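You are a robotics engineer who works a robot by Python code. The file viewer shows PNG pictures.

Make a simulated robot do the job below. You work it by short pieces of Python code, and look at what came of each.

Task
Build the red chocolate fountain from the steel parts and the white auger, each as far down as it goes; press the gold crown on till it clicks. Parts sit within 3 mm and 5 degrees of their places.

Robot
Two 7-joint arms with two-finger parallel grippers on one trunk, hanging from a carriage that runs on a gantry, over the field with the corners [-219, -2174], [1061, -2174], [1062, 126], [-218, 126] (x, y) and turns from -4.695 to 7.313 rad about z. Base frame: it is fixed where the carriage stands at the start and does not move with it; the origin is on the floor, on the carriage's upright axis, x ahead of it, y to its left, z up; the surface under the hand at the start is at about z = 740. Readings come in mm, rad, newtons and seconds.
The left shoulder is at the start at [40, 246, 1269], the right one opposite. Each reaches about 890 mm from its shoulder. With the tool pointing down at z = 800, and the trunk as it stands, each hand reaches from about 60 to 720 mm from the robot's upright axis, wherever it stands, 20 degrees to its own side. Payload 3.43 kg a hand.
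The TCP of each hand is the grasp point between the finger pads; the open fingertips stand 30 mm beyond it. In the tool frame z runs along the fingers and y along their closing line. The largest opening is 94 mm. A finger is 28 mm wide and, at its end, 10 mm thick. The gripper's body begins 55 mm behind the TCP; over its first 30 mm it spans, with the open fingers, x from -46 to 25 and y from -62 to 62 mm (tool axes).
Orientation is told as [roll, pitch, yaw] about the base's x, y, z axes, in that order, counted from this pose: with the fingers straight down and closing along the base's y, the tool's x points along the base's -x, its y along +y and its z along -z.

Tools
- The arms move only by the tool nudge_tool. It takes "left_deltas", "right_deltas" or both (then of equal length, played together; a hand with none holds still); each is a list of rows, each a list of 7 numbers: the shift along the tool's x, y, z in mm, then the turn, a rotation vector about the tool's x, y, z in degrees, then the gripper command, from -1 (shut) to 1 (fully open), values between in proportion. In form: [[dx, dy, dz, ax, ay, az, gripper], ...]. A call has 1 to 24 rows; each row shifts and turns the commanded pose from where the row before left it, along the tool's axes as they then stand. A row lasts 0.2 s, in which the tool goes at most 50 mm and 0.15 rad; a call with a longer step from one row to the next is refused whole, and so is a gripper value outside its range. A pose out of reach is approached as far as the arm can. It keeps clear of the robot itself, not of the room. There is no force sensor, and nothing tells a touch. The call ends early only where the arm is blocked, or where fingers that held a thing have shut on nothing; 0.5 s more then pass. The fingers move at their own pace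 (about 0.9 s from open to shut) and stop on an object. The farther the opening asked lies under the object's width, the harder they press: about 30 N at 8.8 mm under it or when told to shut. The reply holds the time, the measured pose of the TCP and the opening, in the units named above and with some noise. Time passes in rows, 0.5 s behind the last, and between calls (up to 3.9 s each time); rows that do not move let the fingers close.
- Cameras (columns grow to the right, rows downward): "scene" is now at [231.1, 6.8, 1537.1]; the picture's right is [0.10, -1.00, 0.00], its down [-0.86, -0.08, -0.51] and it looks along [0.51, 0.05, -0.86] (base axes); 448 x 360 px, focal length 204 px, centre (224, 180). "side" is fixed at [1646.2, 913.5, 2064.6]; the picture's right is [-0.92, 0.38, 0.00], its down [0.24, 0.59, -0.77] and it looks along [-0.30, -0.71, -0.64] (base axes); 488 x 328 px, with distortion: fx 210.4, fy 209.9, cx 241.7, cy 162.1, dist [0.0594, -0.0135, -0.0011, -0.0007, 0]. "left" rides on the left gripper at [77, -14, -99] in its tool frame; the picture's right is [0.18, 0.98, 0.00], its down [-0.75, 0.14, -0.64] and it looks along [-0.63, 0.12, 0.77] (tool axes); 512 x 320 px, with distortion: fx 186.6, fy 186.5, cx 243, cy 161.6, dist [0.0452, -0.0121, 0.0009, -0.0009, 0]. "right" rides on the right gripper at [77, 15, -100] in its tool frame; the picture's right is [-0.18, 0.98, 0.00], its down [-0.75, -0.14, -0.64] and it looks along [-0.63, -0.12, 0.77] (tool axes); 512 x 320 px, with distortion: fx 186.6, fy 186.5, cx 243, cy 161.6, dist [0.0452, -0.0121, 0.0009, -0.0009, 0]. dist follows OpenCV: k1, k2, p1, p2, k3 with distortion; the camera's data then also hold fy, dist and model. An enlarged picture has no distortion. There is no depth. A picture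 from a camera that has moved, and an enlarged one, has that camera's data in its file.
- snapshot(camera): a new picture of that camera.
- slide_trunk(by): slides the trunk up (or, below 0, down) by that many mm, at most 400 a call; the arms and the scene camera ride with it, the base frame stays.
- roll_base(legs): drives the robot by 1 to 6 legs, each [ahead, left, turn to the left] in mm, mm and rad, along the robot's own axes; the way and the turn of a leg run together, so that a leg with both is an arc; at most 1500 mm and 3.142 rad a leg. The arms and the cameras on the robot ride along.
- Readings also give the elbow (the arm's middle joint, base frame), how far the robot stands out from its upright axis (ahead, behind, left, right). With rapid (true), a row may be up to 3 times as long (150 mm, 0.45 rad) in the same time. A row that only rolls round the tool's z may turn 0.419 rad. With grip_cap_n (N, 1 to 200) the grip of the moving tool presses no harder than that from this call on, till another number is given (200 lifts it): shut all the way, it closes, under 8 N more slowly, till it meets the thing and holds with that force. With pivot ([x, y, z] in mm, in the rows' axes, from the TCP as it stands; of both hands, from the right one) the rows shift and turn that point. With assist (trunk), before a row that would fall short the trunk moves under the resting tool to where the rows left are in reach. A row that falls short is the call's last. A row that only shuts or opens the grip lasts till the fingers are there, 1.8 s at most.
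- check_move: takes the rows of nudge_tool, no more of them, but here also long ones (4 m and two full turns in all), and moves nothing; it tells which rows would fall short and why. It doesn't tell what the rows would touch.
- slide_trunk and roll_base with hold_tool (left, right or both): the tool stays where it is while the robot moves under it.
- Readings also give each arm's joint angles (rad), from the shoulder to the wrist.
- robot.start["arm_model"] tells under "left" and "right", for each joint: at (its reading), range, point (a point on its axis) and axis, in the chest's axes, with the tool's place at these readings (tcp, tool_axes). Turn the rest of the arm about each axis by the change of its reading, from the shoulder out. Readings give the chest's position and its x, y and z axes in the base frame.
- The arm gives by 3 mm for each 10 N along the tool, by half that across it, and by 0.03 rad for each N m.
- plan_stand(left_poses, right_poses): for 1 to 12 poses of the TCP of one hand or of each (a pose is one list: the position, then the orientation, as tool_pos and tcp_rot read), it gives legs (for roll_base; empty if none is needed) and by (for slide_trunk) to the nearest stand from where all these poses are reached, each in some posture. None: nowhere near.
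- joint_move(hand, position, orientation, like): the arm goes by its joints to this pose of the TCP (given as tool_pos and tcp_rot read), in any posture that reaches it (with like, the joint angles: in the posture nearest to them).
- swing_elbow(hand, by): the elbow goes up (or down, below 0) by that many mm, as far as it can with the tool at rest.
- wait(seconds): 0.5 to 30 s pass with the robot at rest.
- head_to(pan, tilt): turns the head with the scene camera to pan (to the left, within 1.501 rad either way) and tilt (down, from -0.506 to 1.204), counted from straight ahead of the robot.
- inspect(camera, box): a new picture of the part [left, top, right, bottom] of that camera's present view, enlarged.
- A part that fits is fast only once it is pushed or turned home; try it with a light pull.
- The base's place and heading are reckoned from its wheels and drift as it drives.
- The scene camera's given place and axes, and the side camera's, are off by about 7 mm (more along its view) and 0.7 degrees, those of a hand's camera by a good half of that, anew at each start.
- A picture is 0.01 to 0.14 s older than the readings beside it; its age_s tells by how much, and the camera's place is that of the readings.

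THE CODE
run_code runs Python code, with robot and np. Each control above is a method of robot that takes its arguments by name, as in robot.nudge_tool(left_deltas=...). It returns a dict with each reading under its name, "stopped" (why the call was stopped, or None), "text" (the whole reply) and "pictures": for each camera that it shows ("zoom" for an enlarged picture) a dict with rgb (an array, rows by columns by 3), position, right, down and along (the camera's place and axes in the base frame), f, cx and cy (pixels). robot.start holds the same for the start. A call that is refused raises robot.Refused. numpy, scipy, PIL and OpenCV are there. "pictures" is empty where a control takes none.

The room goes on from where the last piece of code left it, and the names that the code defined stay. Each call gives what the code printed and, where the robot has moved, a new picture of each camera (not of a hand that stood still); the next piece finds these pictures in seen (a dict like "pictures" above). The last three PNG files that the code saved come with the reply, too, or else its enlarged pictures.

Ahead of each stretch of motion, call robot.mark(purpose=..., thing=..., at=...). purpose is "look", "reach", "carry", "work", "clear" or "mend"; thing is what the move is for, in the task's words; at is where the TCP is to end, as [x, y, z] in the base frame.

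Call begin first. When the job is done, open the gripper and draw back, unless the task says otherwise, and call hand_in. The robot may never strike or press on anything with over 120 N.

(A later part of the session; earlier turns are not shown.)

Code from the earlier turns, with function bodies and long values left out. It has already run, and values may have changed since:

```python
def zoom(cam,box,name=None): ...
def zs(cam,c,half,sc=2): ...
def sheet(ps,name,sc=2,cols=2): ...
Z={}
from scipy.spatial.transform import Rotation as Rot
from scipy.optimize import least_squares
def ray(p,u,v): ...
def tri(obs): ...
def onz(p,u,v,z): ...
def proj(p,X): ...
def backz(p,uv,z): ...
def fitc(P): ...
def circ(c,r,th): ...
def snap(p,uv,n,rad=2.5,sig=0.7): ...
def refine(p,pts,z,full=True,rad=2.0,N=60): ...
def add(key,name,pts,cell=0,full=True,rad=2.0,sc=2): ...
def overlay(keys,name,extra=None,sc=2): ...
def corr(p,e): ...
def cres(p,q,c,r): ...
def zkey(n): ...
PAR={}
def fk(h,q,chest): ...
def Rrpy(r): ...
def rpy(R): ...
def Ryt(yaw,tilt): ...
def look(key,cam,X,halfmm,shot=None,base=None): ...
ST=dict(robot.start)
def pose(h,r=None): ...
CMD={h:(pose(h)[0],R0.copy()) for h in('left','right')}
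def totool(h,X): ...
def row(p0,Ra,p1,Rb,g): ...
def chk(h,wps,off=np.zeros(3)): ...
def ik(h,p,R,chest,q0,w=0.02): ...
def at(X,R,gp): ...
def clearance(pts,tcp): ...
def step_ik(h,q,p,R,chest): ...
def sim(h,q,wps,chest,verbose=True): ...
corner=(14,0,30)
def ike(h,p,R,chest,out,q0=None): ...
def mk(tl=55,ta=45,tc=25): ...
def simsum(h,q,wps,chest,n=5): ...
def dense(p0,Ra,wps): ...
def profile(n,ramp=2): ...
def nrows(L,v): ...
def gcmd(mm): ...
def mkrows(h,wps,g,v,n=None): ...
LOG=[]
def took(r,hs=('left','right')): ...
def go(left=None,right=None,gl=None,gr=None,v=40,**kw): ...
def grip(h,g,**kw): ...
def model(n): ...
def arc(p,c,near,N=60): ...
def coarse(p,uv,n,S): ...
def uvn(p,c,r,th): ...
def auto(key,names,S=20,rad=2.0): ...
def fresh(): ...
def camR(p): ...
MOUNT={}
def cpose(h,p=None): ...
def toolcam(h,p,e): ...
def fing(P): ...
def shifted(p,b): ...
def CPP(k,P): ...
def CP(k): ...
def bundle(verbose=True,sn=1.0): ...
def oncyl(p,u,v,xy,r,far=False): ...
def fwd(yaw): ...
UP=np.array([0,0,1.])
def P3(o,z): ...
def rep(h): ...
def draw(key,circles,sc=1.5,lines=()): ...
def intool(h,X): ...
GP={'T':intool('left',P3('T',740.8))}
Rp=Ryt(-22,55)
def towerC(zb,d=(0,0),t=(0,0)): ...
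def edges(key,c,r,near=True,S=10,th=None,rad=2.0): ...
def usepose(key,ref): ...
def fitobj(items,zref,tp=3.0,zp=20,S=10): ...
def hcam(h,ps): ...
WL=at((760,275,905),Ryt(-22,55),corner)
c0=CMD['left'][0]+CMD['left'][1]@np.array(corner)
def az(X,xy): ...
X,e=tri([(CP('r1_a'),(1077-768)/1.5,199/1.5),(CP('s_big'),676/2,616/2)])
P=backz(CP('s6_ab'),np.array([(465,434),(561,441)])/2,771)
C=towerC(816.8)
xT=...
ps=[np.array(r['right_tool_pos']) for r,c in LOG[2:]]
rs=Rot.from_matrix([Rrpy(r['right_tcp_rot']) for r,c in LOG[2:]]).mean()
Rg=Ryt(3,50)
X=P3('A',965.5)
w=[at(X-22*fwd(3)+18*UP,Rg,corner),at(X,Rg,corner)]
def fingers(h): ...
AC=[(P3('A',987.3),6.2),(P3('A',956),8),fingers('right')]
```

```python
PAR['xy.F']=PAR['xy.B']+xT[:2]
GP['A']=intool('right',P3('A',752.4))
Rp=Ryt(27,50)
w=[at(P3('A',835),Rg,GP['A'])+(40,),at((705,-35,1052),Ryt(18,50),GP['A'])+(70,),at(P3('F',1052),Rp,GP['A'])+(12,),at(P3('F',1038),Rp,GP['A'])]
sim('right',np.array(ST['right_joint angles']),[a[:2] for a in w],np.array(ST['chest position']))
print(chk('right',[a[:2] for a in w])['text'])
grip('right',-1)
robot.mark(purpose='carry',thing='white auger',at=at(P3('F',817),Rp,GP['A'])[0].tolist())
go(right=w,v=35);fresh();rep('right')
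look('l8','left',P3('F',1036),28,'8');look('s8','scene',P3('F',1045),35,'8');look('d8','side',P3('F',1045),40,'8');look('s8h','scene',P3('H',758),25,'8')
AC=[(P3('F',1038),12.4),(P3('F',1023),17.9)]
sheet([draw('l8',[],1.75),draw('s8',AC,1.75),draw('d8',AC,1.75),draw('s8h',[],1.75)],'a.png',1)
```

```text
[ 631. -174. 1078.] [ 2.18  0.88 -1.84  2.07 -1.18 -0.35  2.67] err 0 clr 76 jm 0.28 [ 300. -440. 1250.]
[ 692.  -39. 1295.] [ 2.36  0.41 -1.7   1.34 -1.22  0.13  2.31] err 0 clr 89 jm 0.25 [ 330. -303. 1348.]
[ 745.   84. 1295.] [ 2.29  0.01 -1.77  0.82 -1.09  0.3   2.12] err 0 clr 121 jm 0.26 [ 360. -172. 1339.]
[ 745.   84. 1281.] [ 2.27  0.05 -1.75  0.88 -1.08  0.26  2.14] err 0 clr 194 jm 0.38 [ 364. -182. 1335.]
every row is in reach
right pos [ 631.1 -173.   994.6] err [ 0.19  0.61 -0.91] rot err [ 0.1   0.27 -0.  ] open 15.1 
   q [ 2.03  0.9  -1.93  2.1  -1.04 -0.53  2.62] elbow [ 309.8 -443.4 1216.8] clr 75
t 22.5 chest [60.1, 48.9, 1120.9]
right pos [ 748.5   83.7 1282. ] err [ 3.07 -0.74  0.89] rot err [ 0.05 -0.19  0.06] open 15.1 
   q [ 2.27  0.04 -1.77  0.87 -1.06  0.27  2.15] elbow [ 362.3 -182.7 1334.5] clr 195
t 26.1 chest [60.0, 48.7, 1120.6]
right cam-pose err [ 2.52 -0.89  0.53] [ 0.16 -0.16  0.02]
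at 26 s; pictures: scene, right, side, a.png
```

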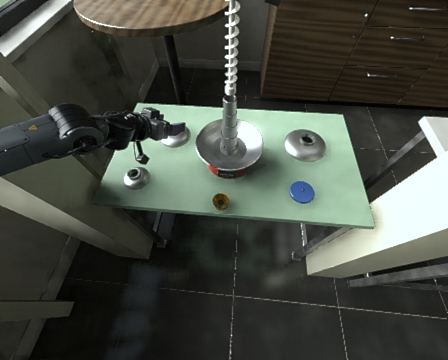

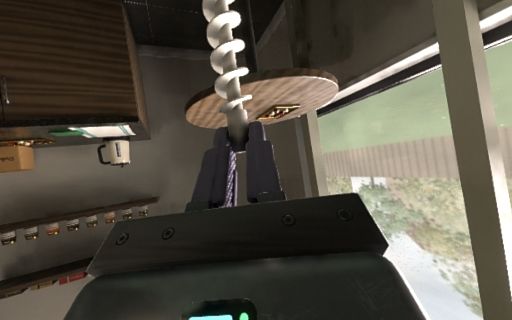

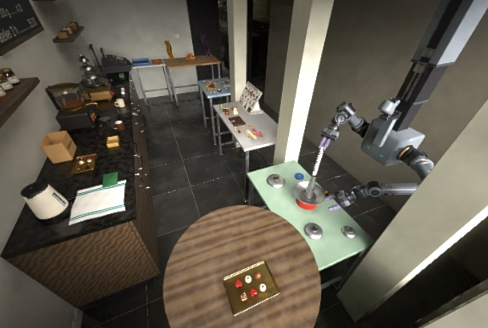

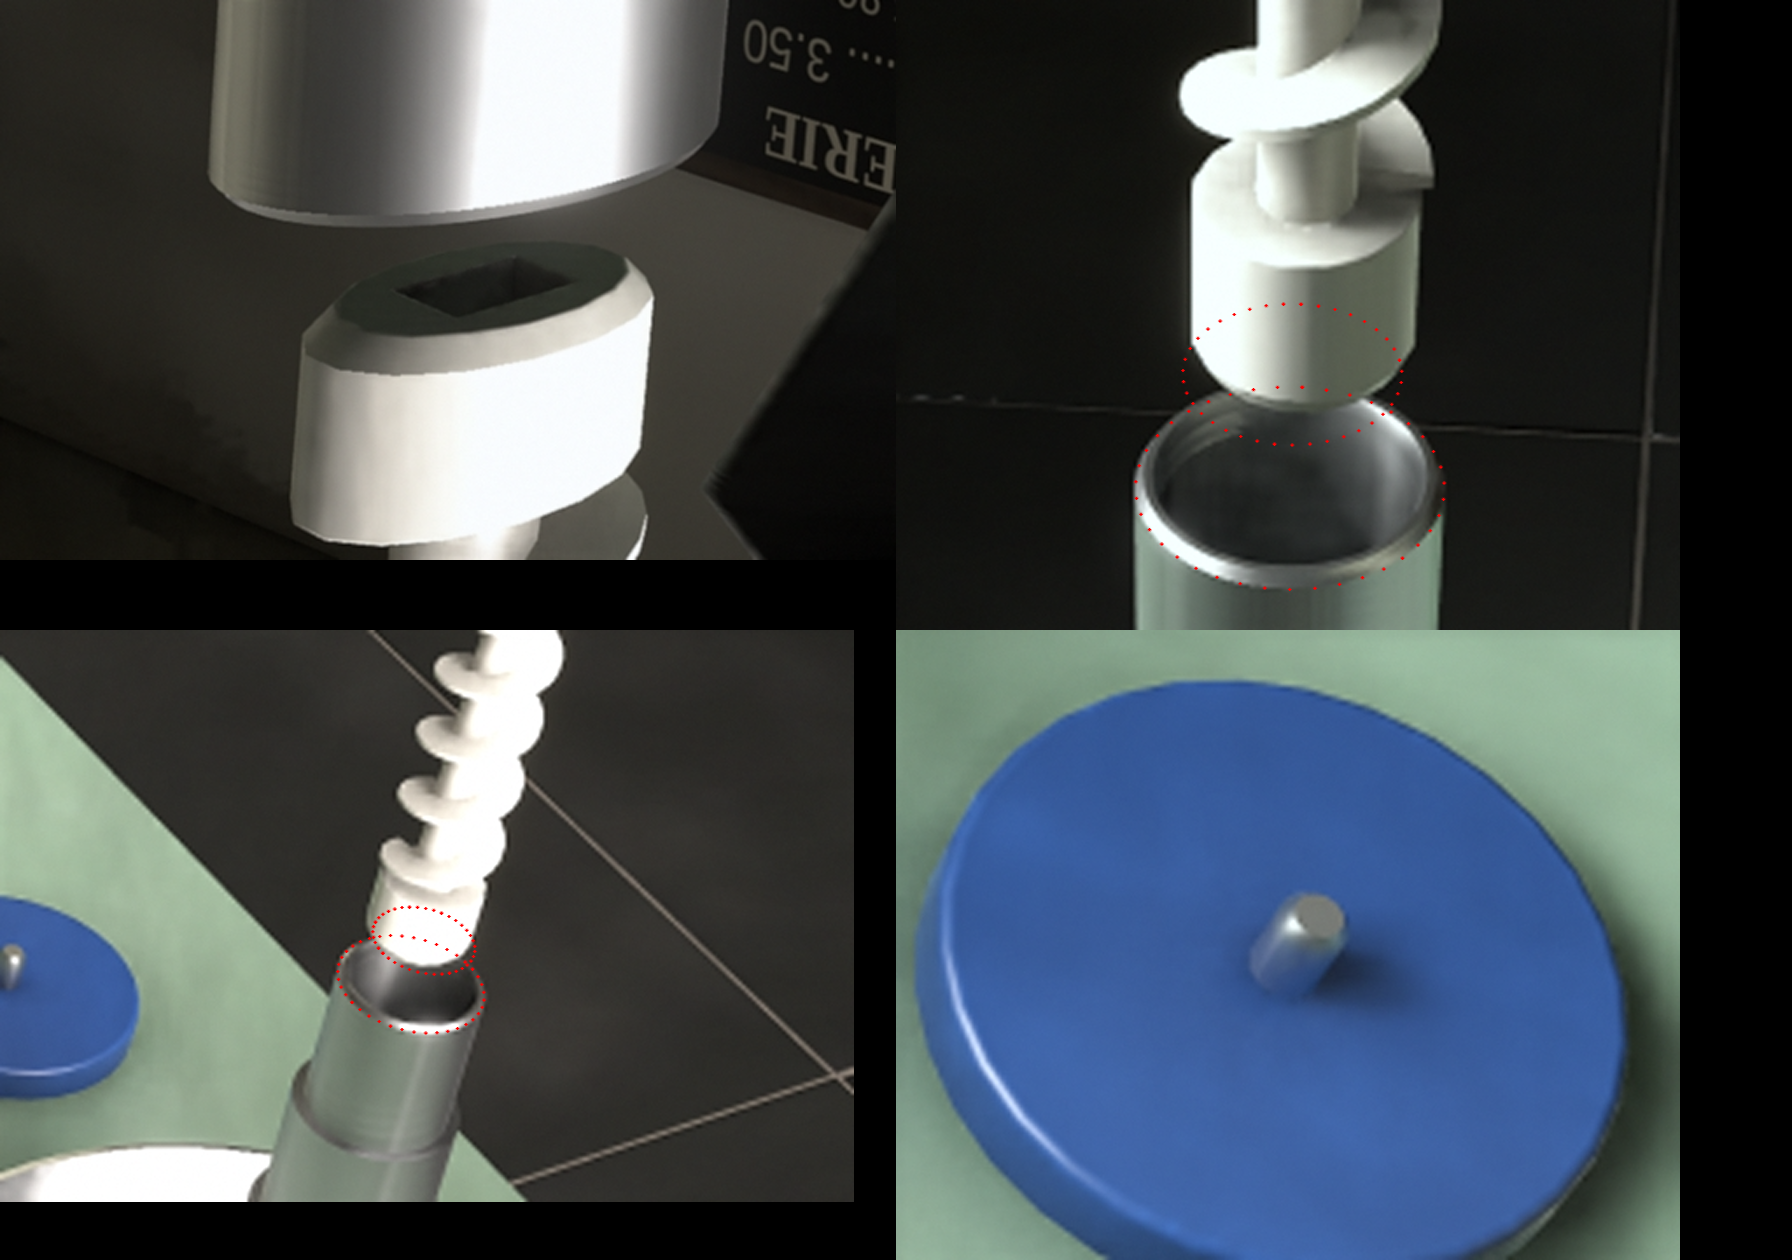

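```python
def tweak(key,c,r,pts):
    p0=CP(key);pts=np.array(pts,float)
    def f(s): q=dict(p0);q['cx']+=s[0];q['cy']+=s[1];return cres(q,pts,c,r)
    s=least_squares(f,[0,0]).x;Z[key]['cx']+=s[0];Z[key]['cy']+=s[1];print('tweak',key,s,f(s))
def fitpts(items,x0,zp=10):
    def f(x): return np.r_[np.concatenate([cres(CP(k),np.array(q,float),x+[0,0,dz],r) for k,q,dz,r in items]),(x[2]-x0[2])/zp]
    s=least_squares(f,x0);print('res',s.fun.round(1));return s.x
def cell(pts,i,sc=1.75,w=896,h=630): return (np.array(pts,float)-[(i%2)*w,(i//2)*h])/sc
tweak('l8',P3('F',1022.8),17.9,cell([(209,175),(240,202),(360,215),(500,199),(640,168),(718,120)],0))
P=backz(CP('l8'),cell([(396,293),(515,257),(575,282),(455,319)],0),1039.5)
d=np.roll(P,-1,0)-P;print(P.mean(0),np.linalg.norm(d,axis=1),np.degrees(np.arctan2(d[:,1],d[:,0])))
hub=fitpts([('l8',cell([(304,345),(335,368),(410,375),(540,357),(620,326),(654,295)],0),0,12.4),('s8',cell([(1193,343),(1225,388),(1300,408),(1375,392),(1414,350)],1),0,12.4),('d8',cell([(367,918),(385,950),(425,966),(460,958),(473,938)],2),0,12.4)],P3('F',1042))
print(hub,hub[:2]-PAR['xy.F'])
P=backz(CP('l8'),cell([(396,293),(515,257),(575,282),(455,319)],0),hub[2]-3);print(P.mean(0))
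print(fitc(backz(CP('l8'),cell([(335,308),(400,262),(560,241),(628,268),(560,313),(400,336)],0),hub[2]-3)))
print('inner',fitc(backz(CP('s8'),cell([(1156,485),(1290,558),(1426,487),(1200,540),(1385,540)],1),1022)))
look('d8t','side',P3('F',1250),45,'8');look('r8','right',P3('F',1250),40,'8');look('s8m','scene',P3('F',1180),70,'8')
AC=[(np.r_[hub[:2],z],r) for z,r in((hub[2]-3+235,6.2),(hub[2]-3+204,8),(1200,13.7),(1150,13.7))]
sheet([draw('d8t',AC,1.25),draw('r8',AC,1.25),draw('s8m',AC,1.25)],'a.png',1,3)
```

```text
tweak l8 [15.13 -6.5 ] [-0.83  2.01  1.27 -1.96 -1.02  0.47]
[ 760.16   89.63 1039.5 ] [9.8  9.53 9.81 9.23] [   0.49   92.86 -177.79  -87.04]
res [-0.4  0.7  0.9  1.7  1.7  3.   1.2 -0.9 -1.6 -2.7 -3.5 -0.9 -0.8 -1.5 -0.6 -1.4 -0. ]
[ 759.77   90.16 1041.78] [ 1.88 -0.63]
[ 759.29   91.06 1038.78]
(np.float64(759.4396736337945), np.float64(90.64355087587683), np.float64(10.535353787235337))
inner (np.float64(762.2301286069287), np.float64(90.96591846732827), np.float64(16.054983690208307))
at 26 s; pictures: a.png
```

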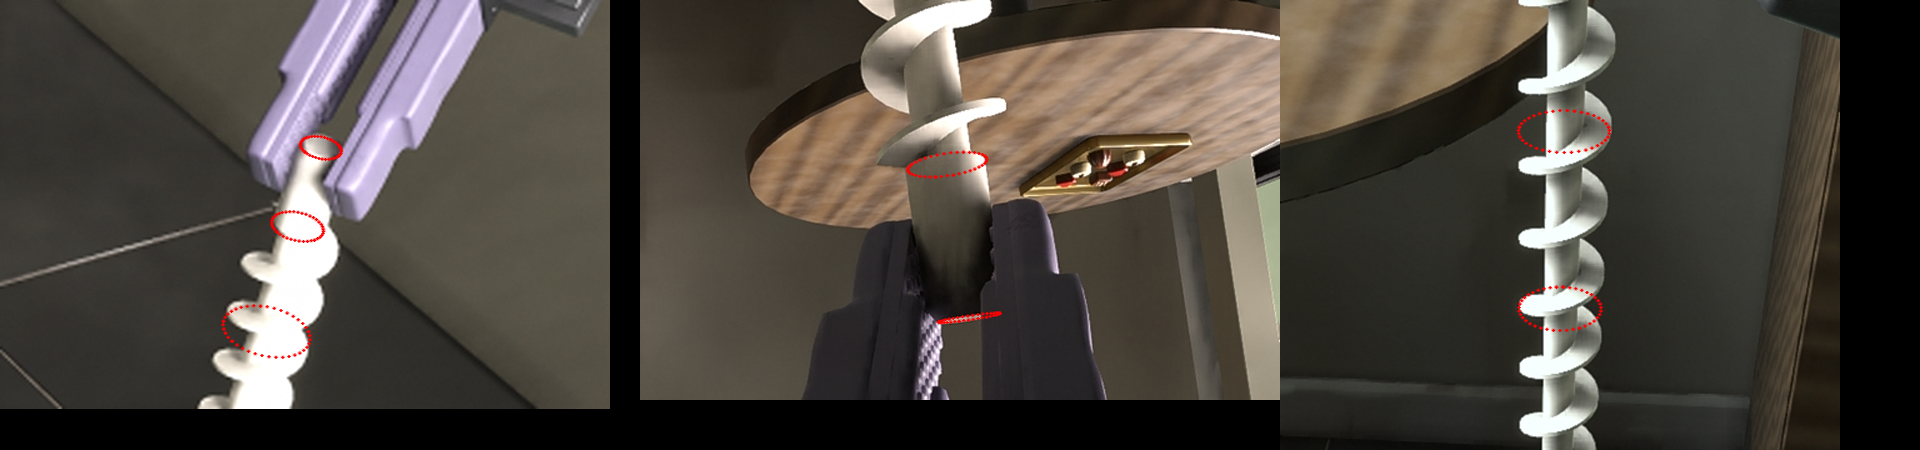

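```python
Rp=Ryt(26,50);dA=np.array([-2.0,0.9,0])
w=[at(P3('F',1031)+dA,Rp,GP['A'])+(3,),at(P3('F',950)+dA*0.7,Rp,GP['A'])]
go(right=w,v=14);fresh();rep('right')
def augview(zb,tag):
    look('l'+tag,'left',P3('F',1045),40,tag);look('s'+tag,'scene',P3('F',1045),35,tag);look('d'+tag,'side',P3('F',1045),40,tag);look('r'+tag,'right',P3('F',1045),40,tag)
    AC=[(P3('F',1023),17.9),(P3('F',zb+235),6.2),(P3('F',zb+204),8),np.array([P3('F',z) for z in range(1023,1100,3)])]
    sheet([draw(c+tag,AC,1.5) for c in 'lsdr'],'a.png',1)
augview(950,'9')
```

```text
right pos [ 744.5   83.  1193.5] err [ 0.58 -2.29  0.39] rot err [ 0.03 -0.07  0.24] open 15.1 
   q [ 2.16  0.17 -1.76  1.17 -0.98  0.06  2.26] elbow [ 385.5 -223.  1303.6] clr 148
t 28.3 chest [60.1, 48.9, 1120.7]
right cam-pose err [ 2.99 -1.99  0.15] [ 0.13 -0.04  0.27]
at 28 s; pictures: scene, right, side, a.png
```

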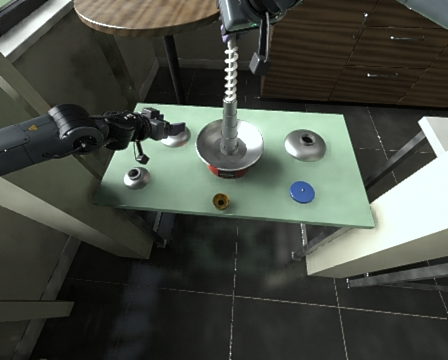

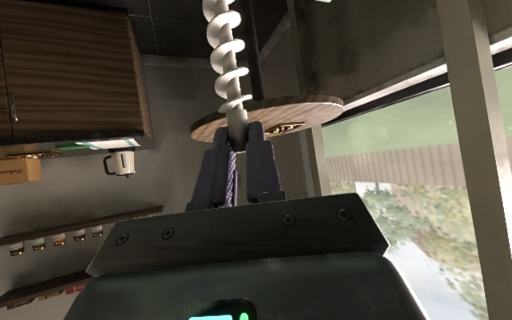

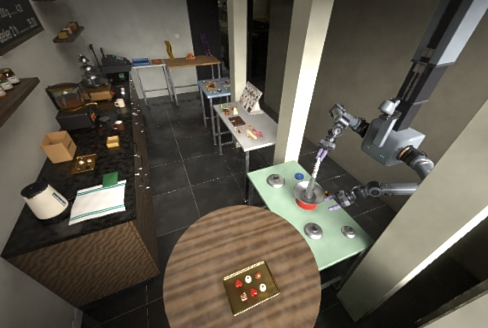

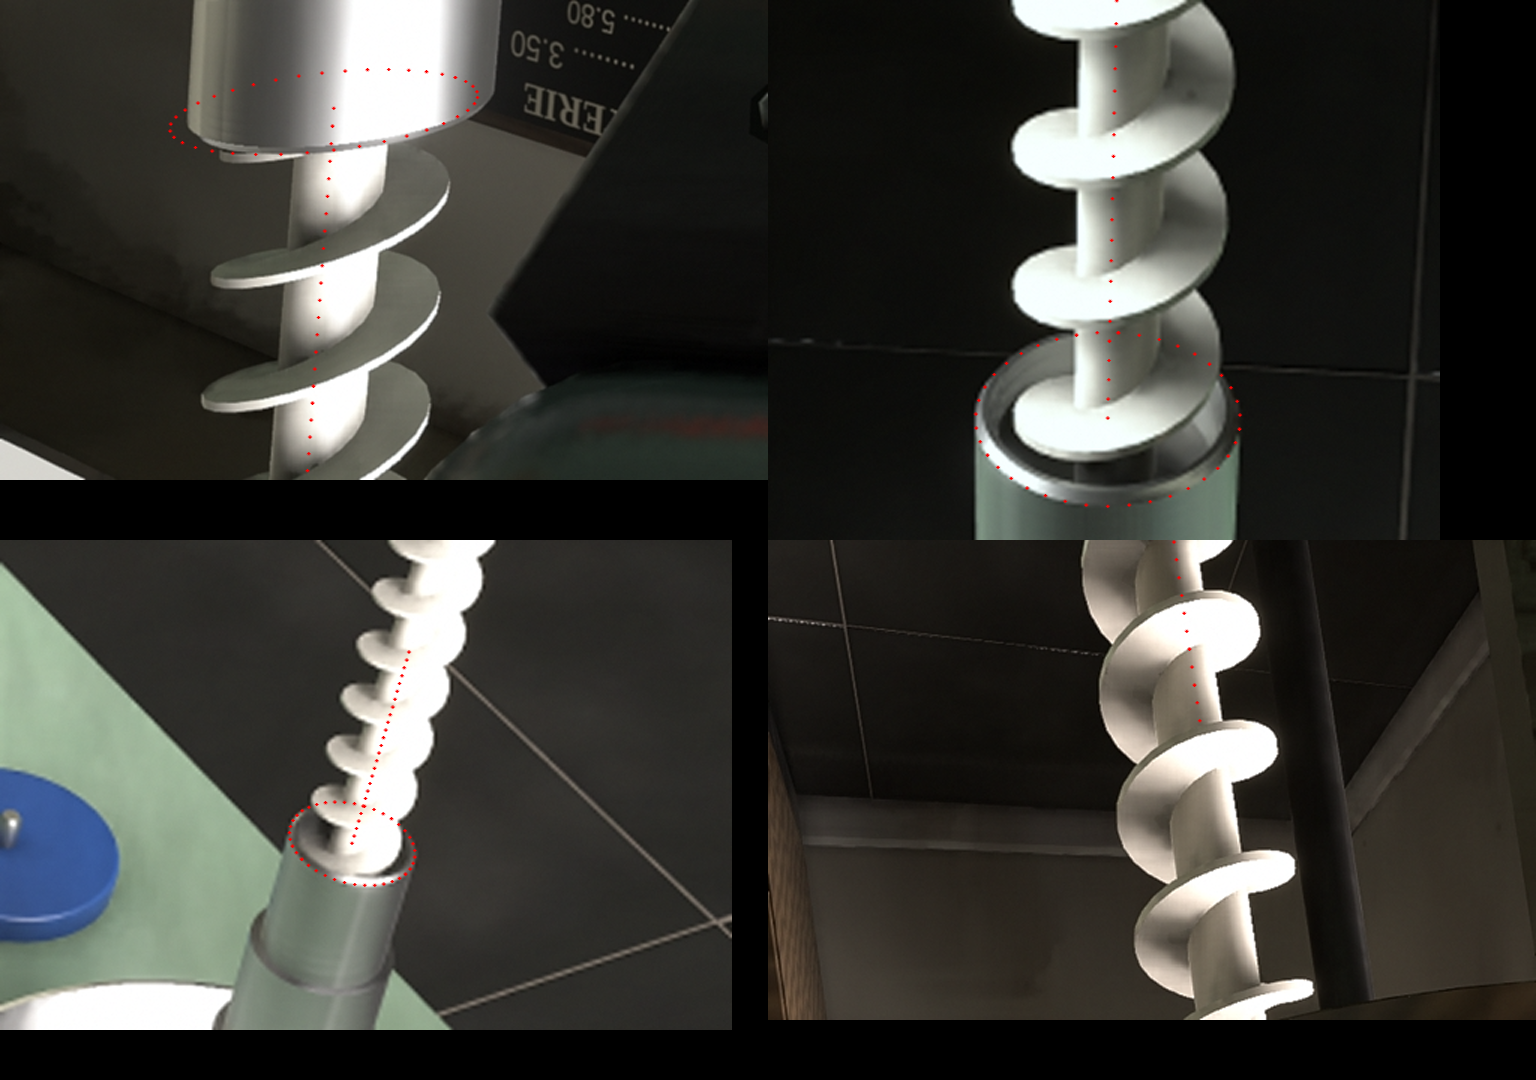

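```python
dA=np.array([-0.3,1.3,0])
go(right=[at(P3('F',835)+dA,Rp,GP['A'])],v=18);fresh();rep('right')
augview(835,'10')
```

```text
right pos [ 745.5   85.2 1078.5] err [ 0.48 -0.76  0.39] rot err [-0.03 -0.1   0.15] open 15.1 
   q [ 1.99  0.23 -1.81  1.36 -0.85 -0.14  2.3 ] elbow [ 410.  -246.6 1250.5] clr 117
t 30.6 chest [60.0, 48.9, 1120.4]
right cam-pose err [ 1.03 -0.89 -1.26] [ 0.04 -0.02  0.22]
at 31 s; pictures: scene, right, side, a.png
```

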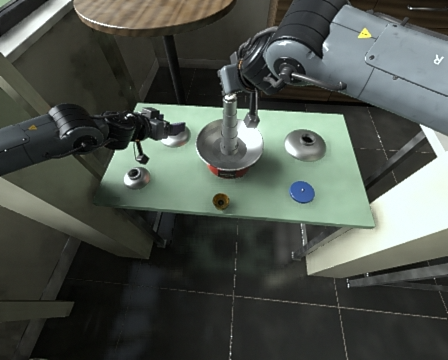

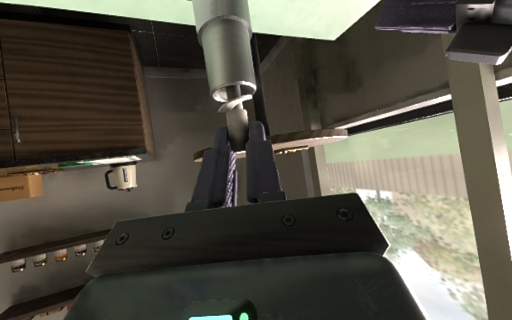

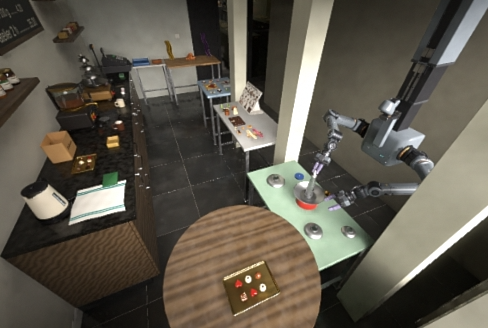

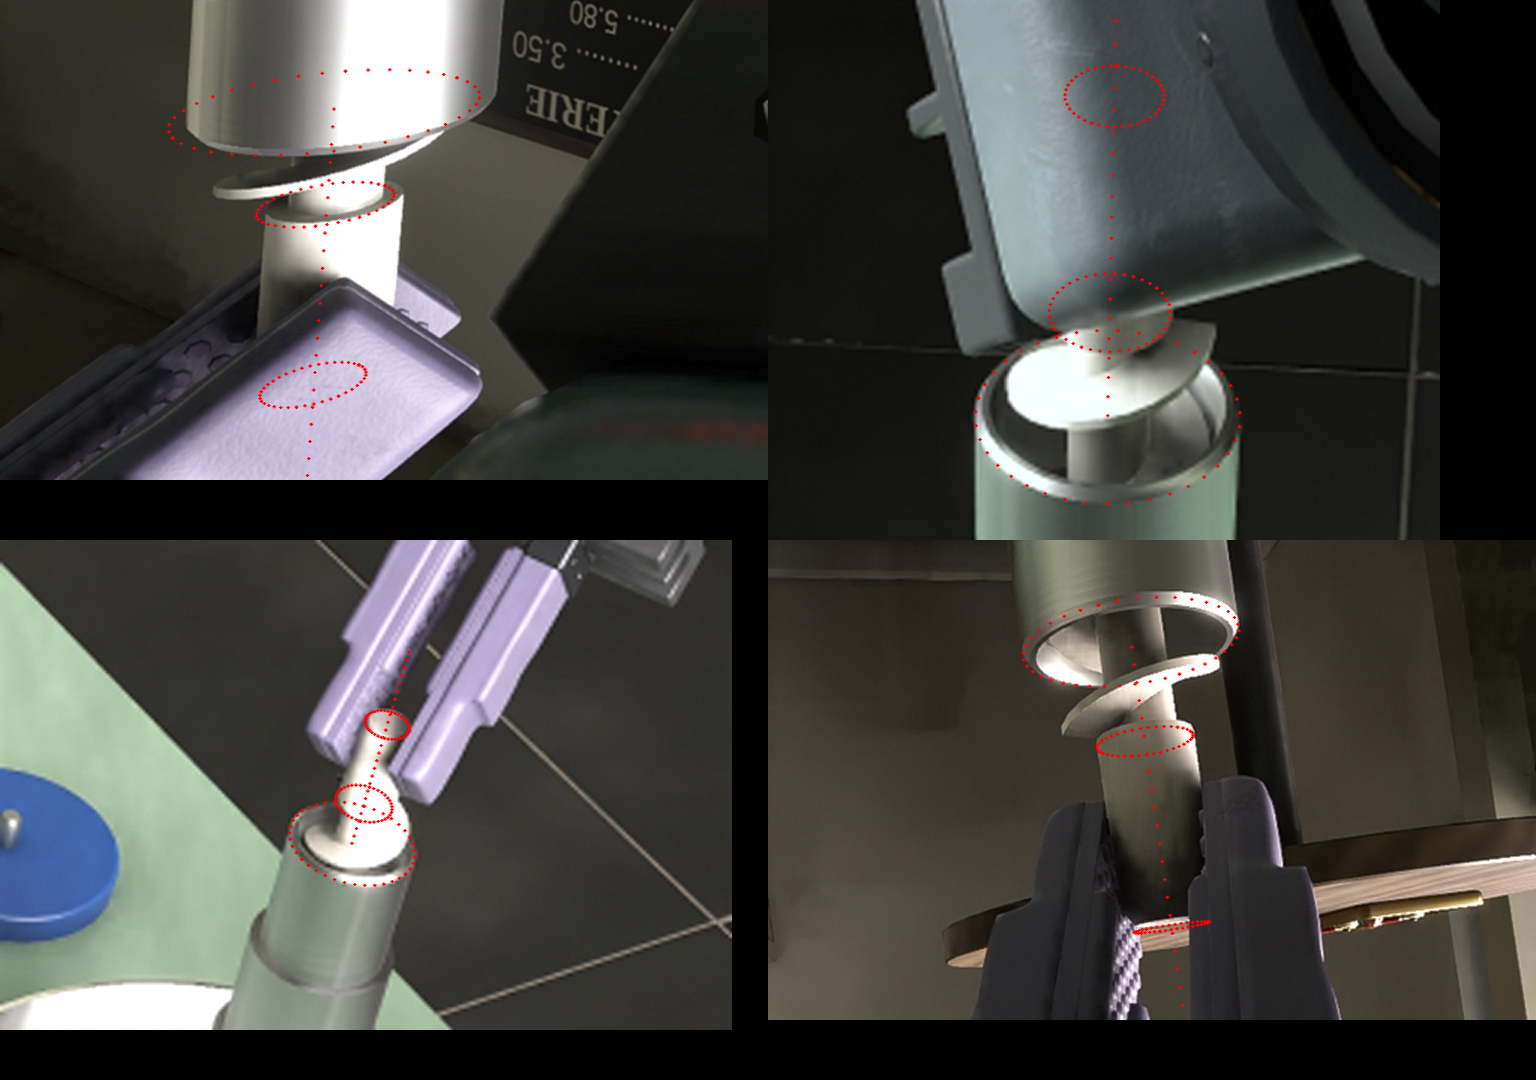

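```python
dA=np.array([1.3,1.05,0])
go(right=[at(P3('F',833)+dA,Rp,GP['A'])+(1,),at(P3('F',823.5)+dA,Rp,GP['A'])],v=4);fresh();rep('right')
augview(823.5,'11')
```

```text
right pos [ 748.3   86.6 1064.5] err [ 1.68  0.89 -2.11] rot err [-0.07  0.39  0.32] open 15.1 
   q [ 1.97  0.23 -1.81  1.36 -0.84 -0.15  2.29] elbow [ 414.4 -246.2 1246.7] clr 116
t 31.8 chest [60.0, 48.8, 1120.4]
right cam-pose err [ 1.65 -1.78 -1.6 ] [-0.11  0.19  0.3 ]
at 32 s; pictures: scene, right, side, a.png
```

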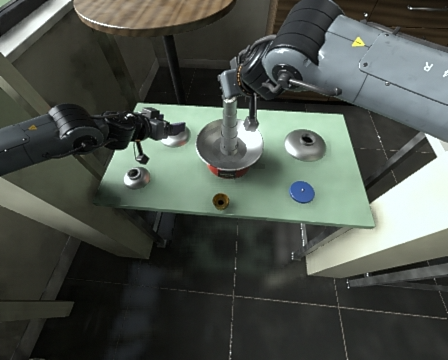

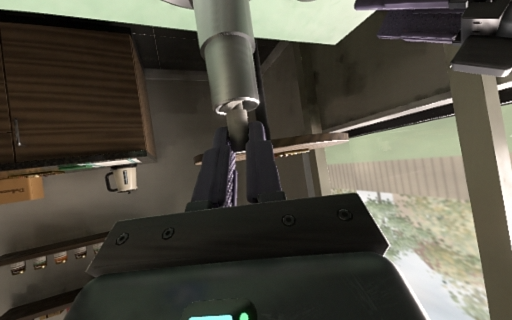

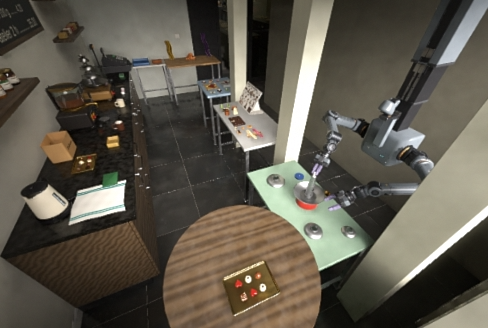

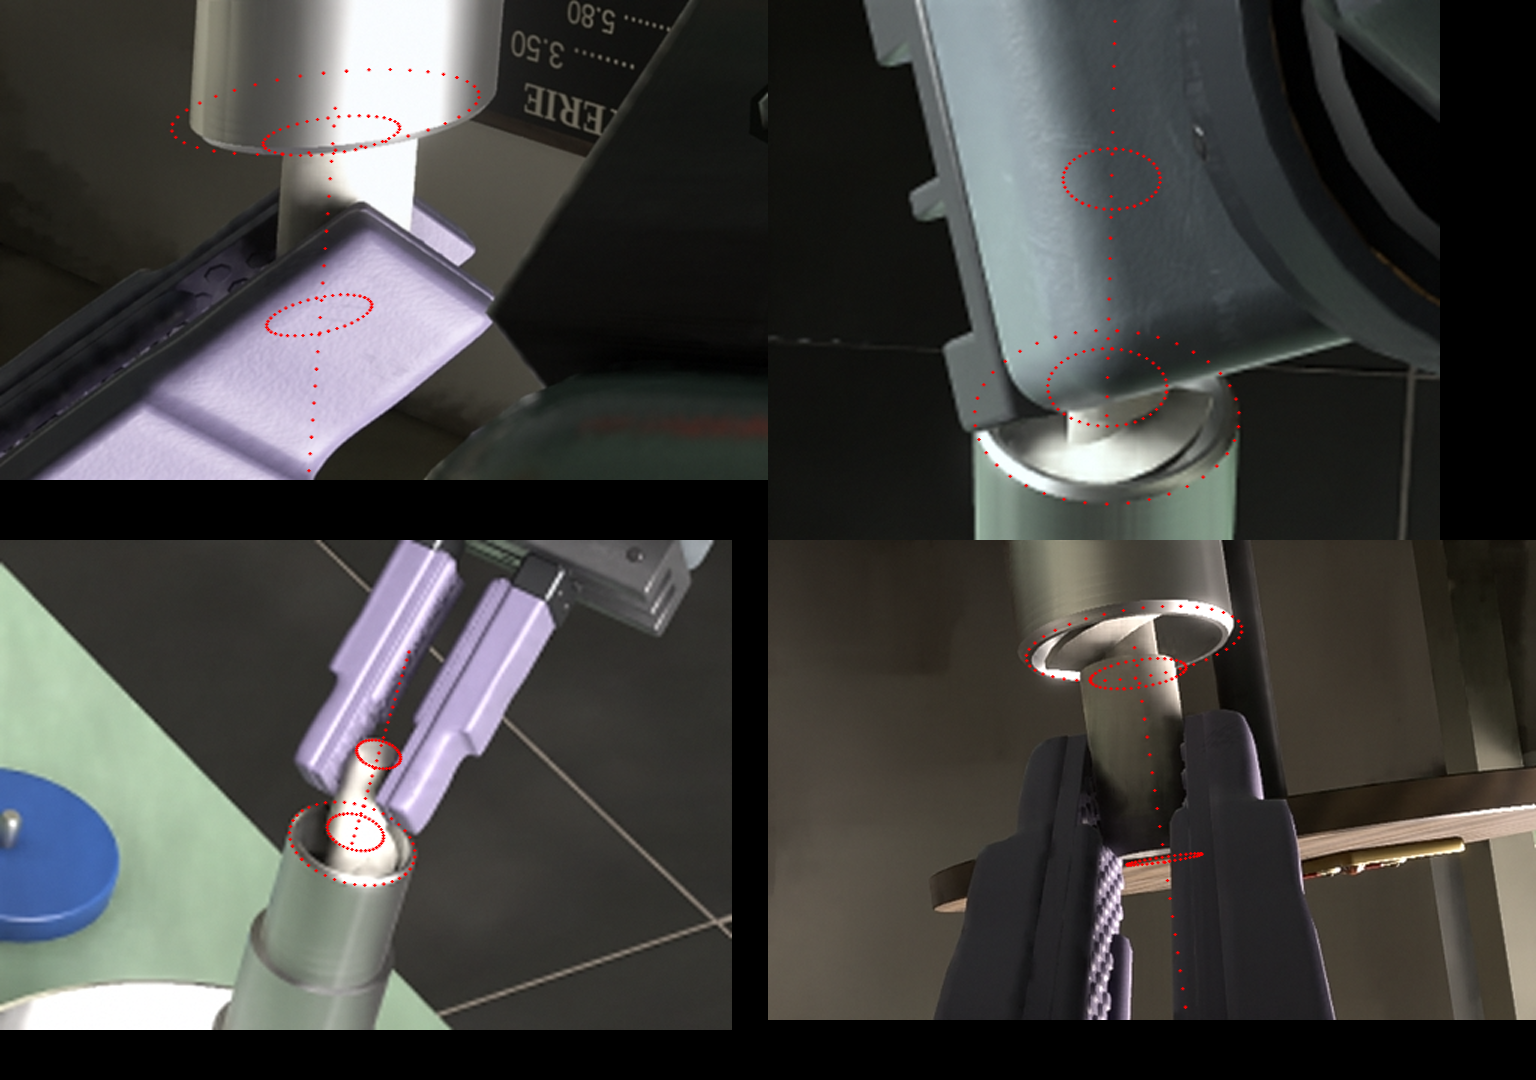

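```python
go(right=[at(P3('F',815.3)+dA,Rp,GP['A'])],v=4);fresh();rep('right')
augview(816.8,'12')
```

```text
right pos [ 748.3   85.5 1059.4] err [ 1.68 -0.21  0.99] rot err [ 0.01 -0.02 -0.22] open 15.1 
   q [ 1.97  0.23 -1.83  1.37 -0.83 -0.17  2.31] elbow [ 415.4 -243.8 1243.3] clr 116
t 33.0 chest [60.3, 48.7, 1121.2]
right cam-pose err [ 1.91 -0.74 -0.41] [ 0.07  0.02 -0.17]
at 33 s; pictures: scene, right, side, a.png
```

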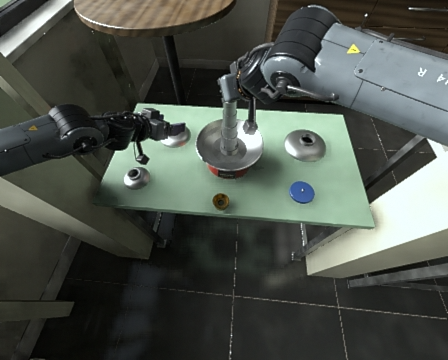

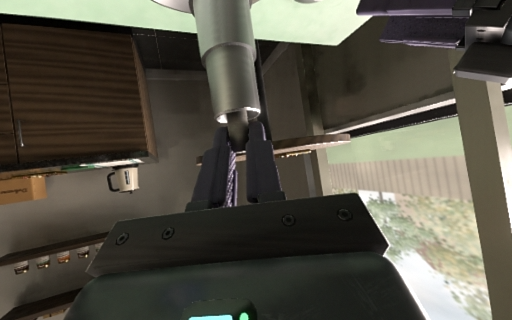

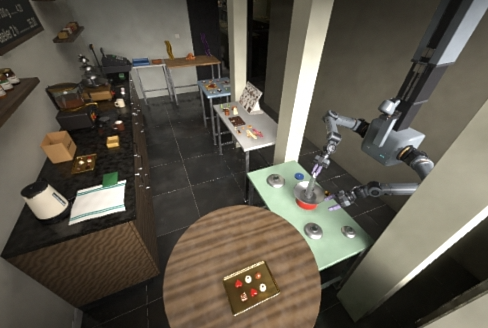

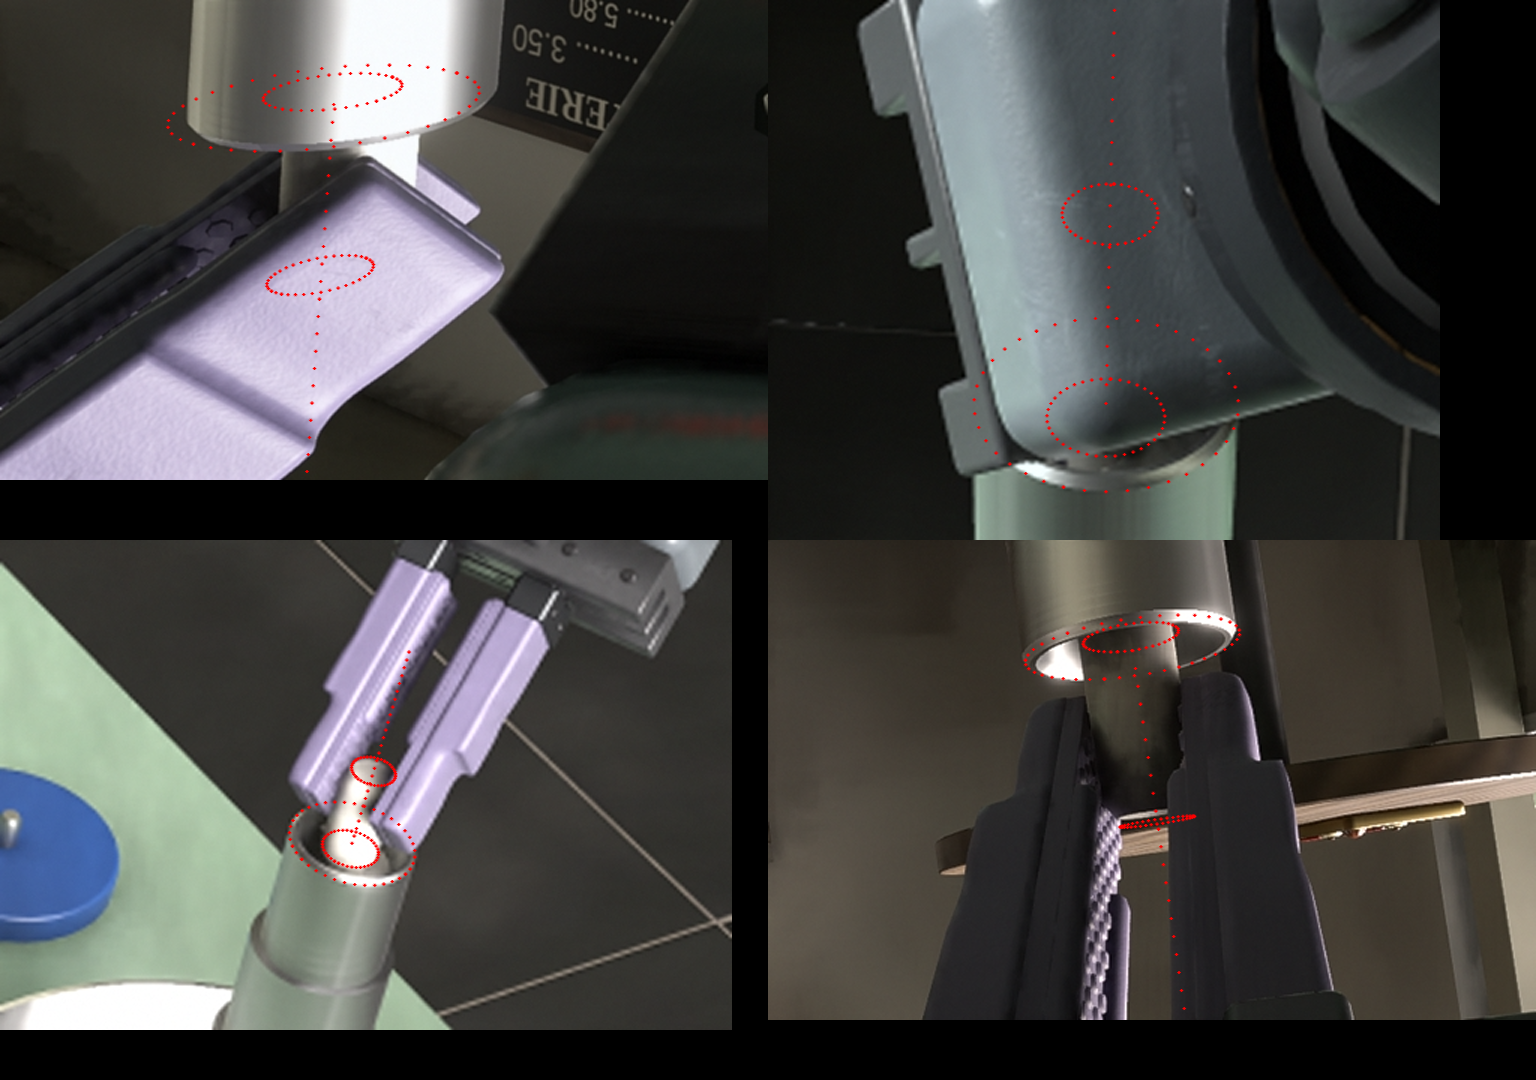

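```python
def cpt(h): return CMD[h][0]+CMD[h][1]@np.array(corner)
c0=cpt('right');Rg=Ryt(-12,55);X=P3('G',770.7)
w=[at(c0-68*fwd(26)+14*UP,Rp,corner)+(25,),at((745,-100,960),Ryt(5,53),corner)+(70,),at(X-16*fwd(-12)+45*UP,Rg,corner)+(30,),at(X,Rg,corner)]
sim('right',np.array(ST['right_joint angles']),[a[:2] for a in w],np.array(ST['chest position']))
robot.mark(purpose='clear',thing='white auger',at=w[0][0].tolist())
grip('right',gcmd(80))
robot.mark(purpose='reach',thing='large steel tier',at=w[-1][0].tolist())
go(right=w);fresh();rep('right')
look('r13','right',P3('G',778),40,'13');look('d13','side',P3('G',778),50,'13');look('s13','scene',P3('F',1030),35,'13');look('l13','left',P3('F',1030),40,'13')
GC=[model('G.o'),model('G.i'),fingers('right')];AC=[(P3('F',1023),17.9),(P3('F',816.8+235),6.2)]
sheet([draw('r13',GC),draw('d13',GC),draw('s13',AC),draw('l13',AC)],'a.png',1)
```

```text
[ 686.   56. 1072.] [ 2.04  0.39 -1.79  1.68 -0.91 -0.24  2.44] err 0 clr 79 jm 0.55 [ 393. -297. 1262.]
[ 730. -101.  989.] [ 1.94  0.61 -1.94  1.74 -0.86 -0.52  2.52] err 0 clr 41 jm 0.48 [ 379. -367. 1216.]
[ 832. -201.  844.] [ 1.63  0.47 -2.08  1.2  -0.56 -0.57  2.44] err 0 clr 33 jm 0.49 [ 415. -326. 1126.]
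[ 848. -204.  799.] [ 1.54  0.4  -2.11  1.04 -0.46 -0.52  2.4 ] err 0 clr 44 jm 0.45 [ 423. -303. 1095.]
right pos [ 748.7   84.7 1058.7] err [ 2.08 -1.01  0.29] rot err [-0.02  0.03 -0.22] open 80.3 
   q [ 1.97  0.23 -1.83  1.37 -0.83 -0.17  2.31] elbow [ 415.4 -243.8 1243.3] clr 117
t 34.3 chest [60.1, 48.9, 1121.2]
right pos [ 847.9 -204.8  797.7] err [-0.08 -0.48 -1.68] rot err [0.28 0.35 0.25] open 80.3 
   q [ 1.54  0.39 -2.11  1.02 -0.46 -0.5   2.4 ] elbow [ 418.  -300.5 1092.4] clr 60
t 37.7 chest [60.1, 49.0, 1121.0]
right cam-pose err [ 0.86 -1.67 -2.12] [0.26 0.24 0.28]
at 38 s; pictures: scene, right, side, a.png
```

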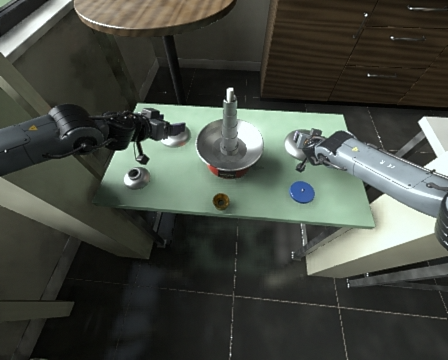

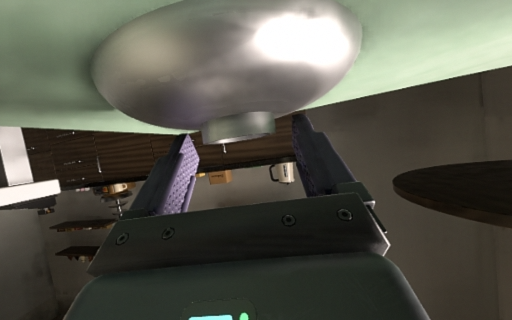

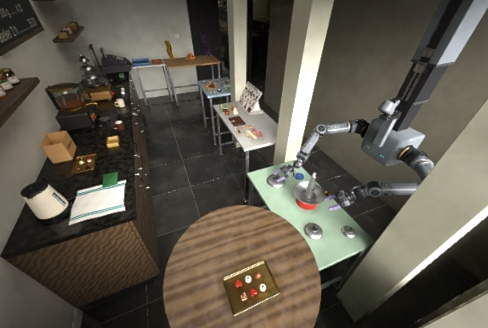

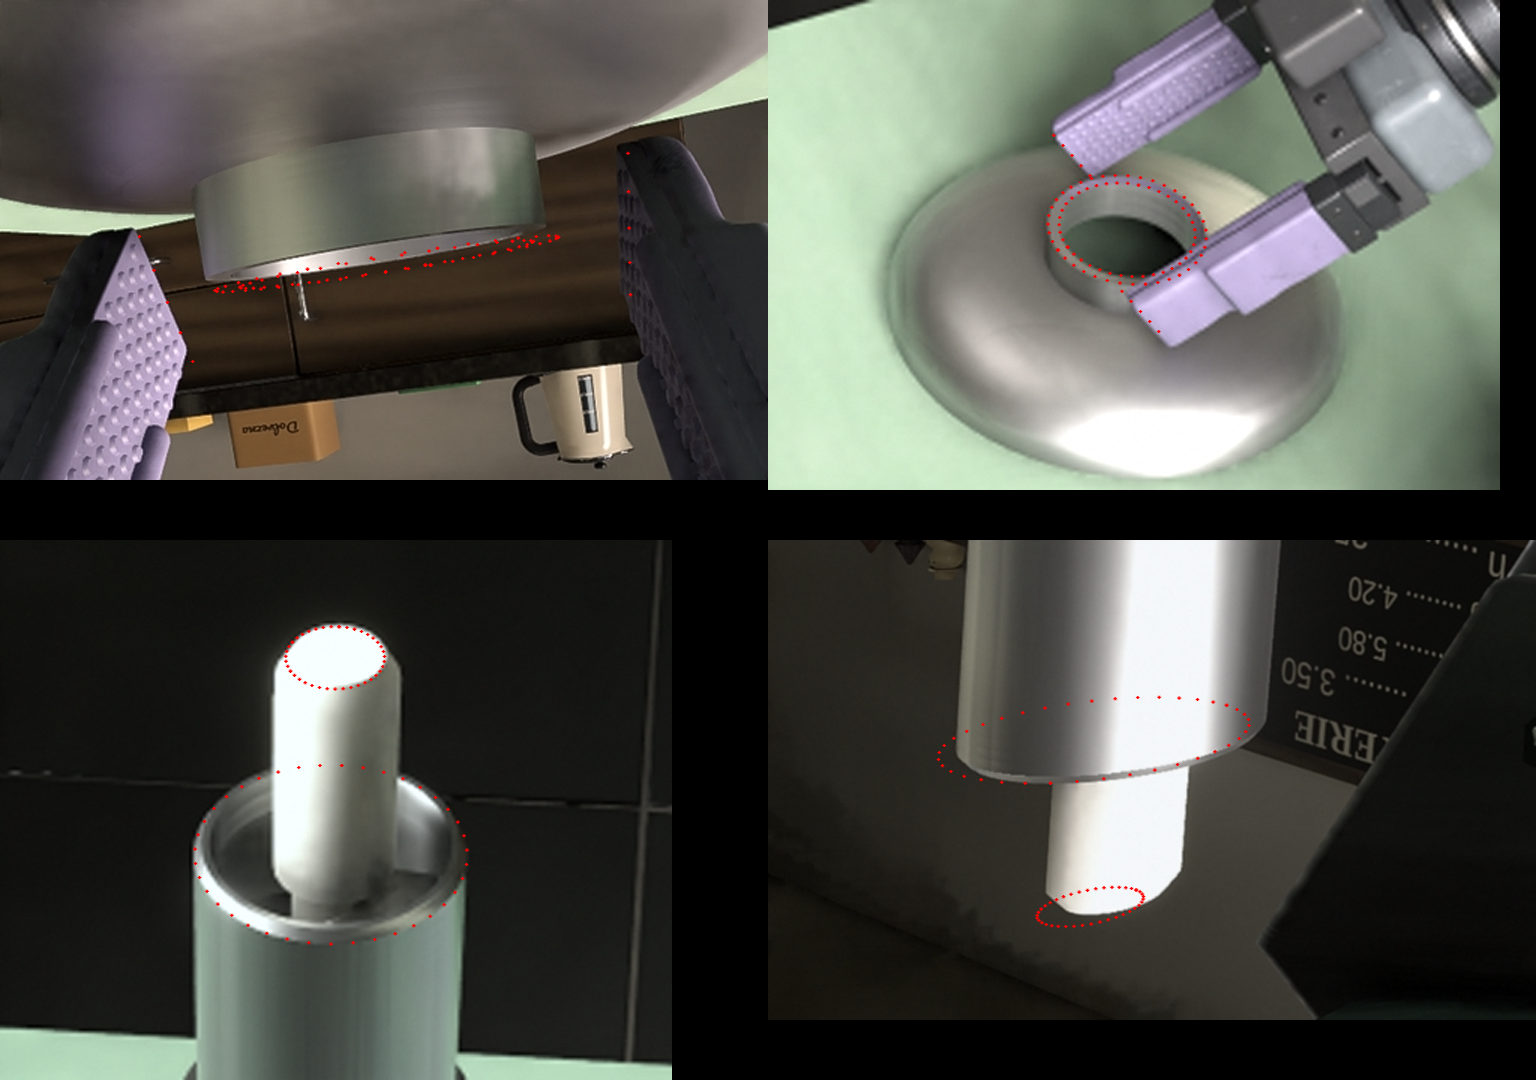

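```python
GP['G']=intool('right',P3('G',782.3)+[0,0,1.3]);GP['G'][1]=0
grip('right',-1)
Rp=Ryt(24,55)
w=[at(P3('G',880),Rg,GP['G'])+(50,),at((805,-70,1112),Ryt(8,55),GP['G'])+(70,),at(P3('F',1112),Rp,GP['G'])+(22,),at(P3('F',1047),Rp,GP['G'])]
sim('right',np.array(ST['right_joint angles']),[a[:2] for a in w],np.array(ST['chest position']))
print(np.array([np.r_[np.linalg.norm((p+R@GP['G'])[:2]-PAR['xy.F']),(p+R@GP['G'])[2]-41.5] for p,R in mkrows('right',w,None,36)[1]]).T.round())
```

```text
right pos [ 847.7 -204.4  798. ] err [-0.28 -0.08 -1.38] rot err [-0.    0.47 -0.12] open 54.4 
   q [ 1.54  0.39 -2.11  1.03 -0.47 -0.51  2.4 ] elbow [ 418.  -300.5 1092.4] clr 61
t 39.1 chest [60.0, 48.9, 1121.0]
[ 848. -204.  896.] [ 1.7   0.46 -2.04  1.17 -0.64 -0.5   2.42] err 0 clr 46 jm 0.46 [ 415. -323. 1149.]
[ 789.  -72. 1128.] [ 2.07  0.45 -1.84  1.39 -0.94 -0.25  2.38] err 0 clr 44 jm 0.53 [ 384. -317. 1266.]
[ 743.   84. 1128.] [ 2.05  0.25 -1.77  1.4  -0.88 -0.2   2.35] err 0 clr 72 jm 0.53 [ 400. -252. 1271.]
[ 743.   84. 1063.] [ 1.96  0.27 -1.83  1.46 -0.79 -0.3   2.35] err 0 clr 105 jm 0.60 [ 412. -258. 1242.]
[[ 317.  317.  316.  308.  294.  276.  257.  238.  220.  201.  179.  149.  116.   81.   46.   11.    0.    0.    0.]
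 [ 753.  776.  810.  843.  874.  903.  932.  960.  989. 1018. 1044. 1062. 1070. 1070. 1070. 1069. 1039. 1017. 1006.]]
at 39 s; pictures: scene, right, side
```

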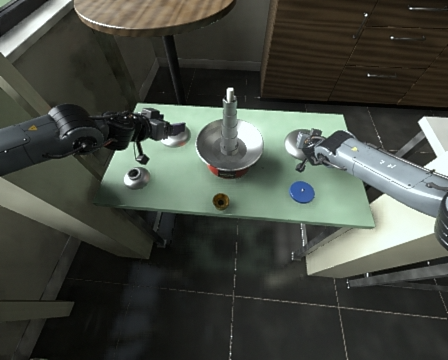

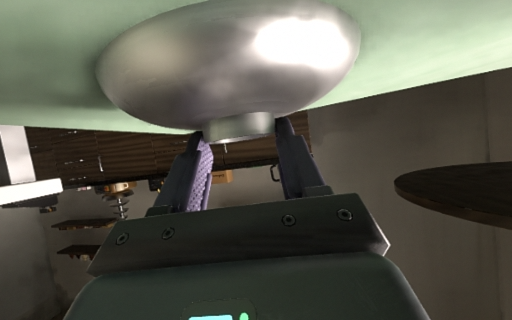

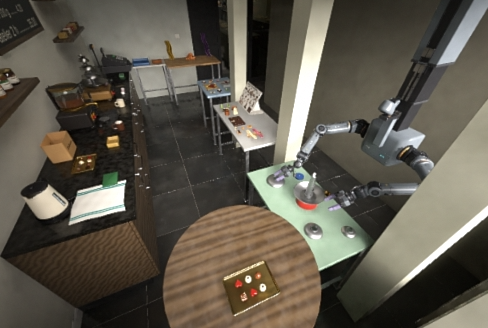

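```python
def dense(p0,Ra,wps):
    P=[np.array(p0,float)]+[np.array(w[0],float) for w in wps];Rs=[Ra]+[w[1] for w in wps]
    V=[np.r_[p,Rot.from_matrix(Ra.T@R).as_rotvec()*330] for p,R in zip(P,Rs)]
    sl=[w[3] if len(w)>3 else 1 for w in wps];out=[V[0]];wt=[]
    for i in range(1,len(V)-1):
        b=wps[i-1][2] if len(wps[i-1])>2 else 30
        a=V[i-1]-V[i];c=V[i+1]-V[i];la=np.linalg.norm(a);lc=np.linalg.norm(c)
        A=V[i]+a/la*min(b,la*0.5);C=V[i]+c/lc*min(b,lc*0.5)
        for s in np.linspace(0,1,12): out.append((1-s)**2*A+2*s*(1-s)*V[i]+s*s*C);wt.append(sl[i-1]*(1-s)+sl[i]*s)
    out.append(V[-1]);wt.append(sl[-1]);out=np.array(out)
    d=np.diff(out,axis=0);L=np.r_[0,np.cumsum(np.array(wt)*np.maximum(np.linalg.norm(d[:,:3],axis=1),np.linalg.norm(d[:,3:],axis=1))+1e-9)]
    return out,L
w[-1]=w[-1]+(0,2.2)
robot.mark(purpose='carry',thing='large steel tier',at=at(P3('F',912),Rp,GP['G'])[0].tolist())
go(right=w,v=36);fresh();rep('right')
def tierview(o,zt,tag,cams='lsdr',hm=45):
    nm={'l':'left','s':'scene','d':'side','r':'right'}
    for c in cams: look(c+tag,nm[c],P3('F',zt-8),hm,tag)
    h=PAR['z.'+o+'.o'][0]-740.8
    AC=[(P3('F',1023),17.9),(P3('F',1051.8),6.2),(P3('F',zt),PAR['r.'+o+'.o'][0]),(P3('F',zt-h),PAR['r.'+o+'.bot'][0])]
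    sheet([draw(c+tag,AC,1.75) for c in cams],'a.png',1)
tierview('G',1047,'14')
```

```text
right pos [ 743.3   83.9 1060.6] err [ 0.53 -0.16 -2.18] rot err [ 0.08 -0.03 -0.01] open 54.4 
   q [ 1.96  0.27 -1.83  1.46 -0.78 -0.3   2.35] elbow [ 411.7 -256.9 1240. ] clr 105
t 43.7 chest [59.9, 48.8, 1120.4]
right cam-pose err [ 1.27 -0.55 -3.78] [ 0.12 -0.09  0.04]
at 44 s; pictures: scene, right, side, a.png
```

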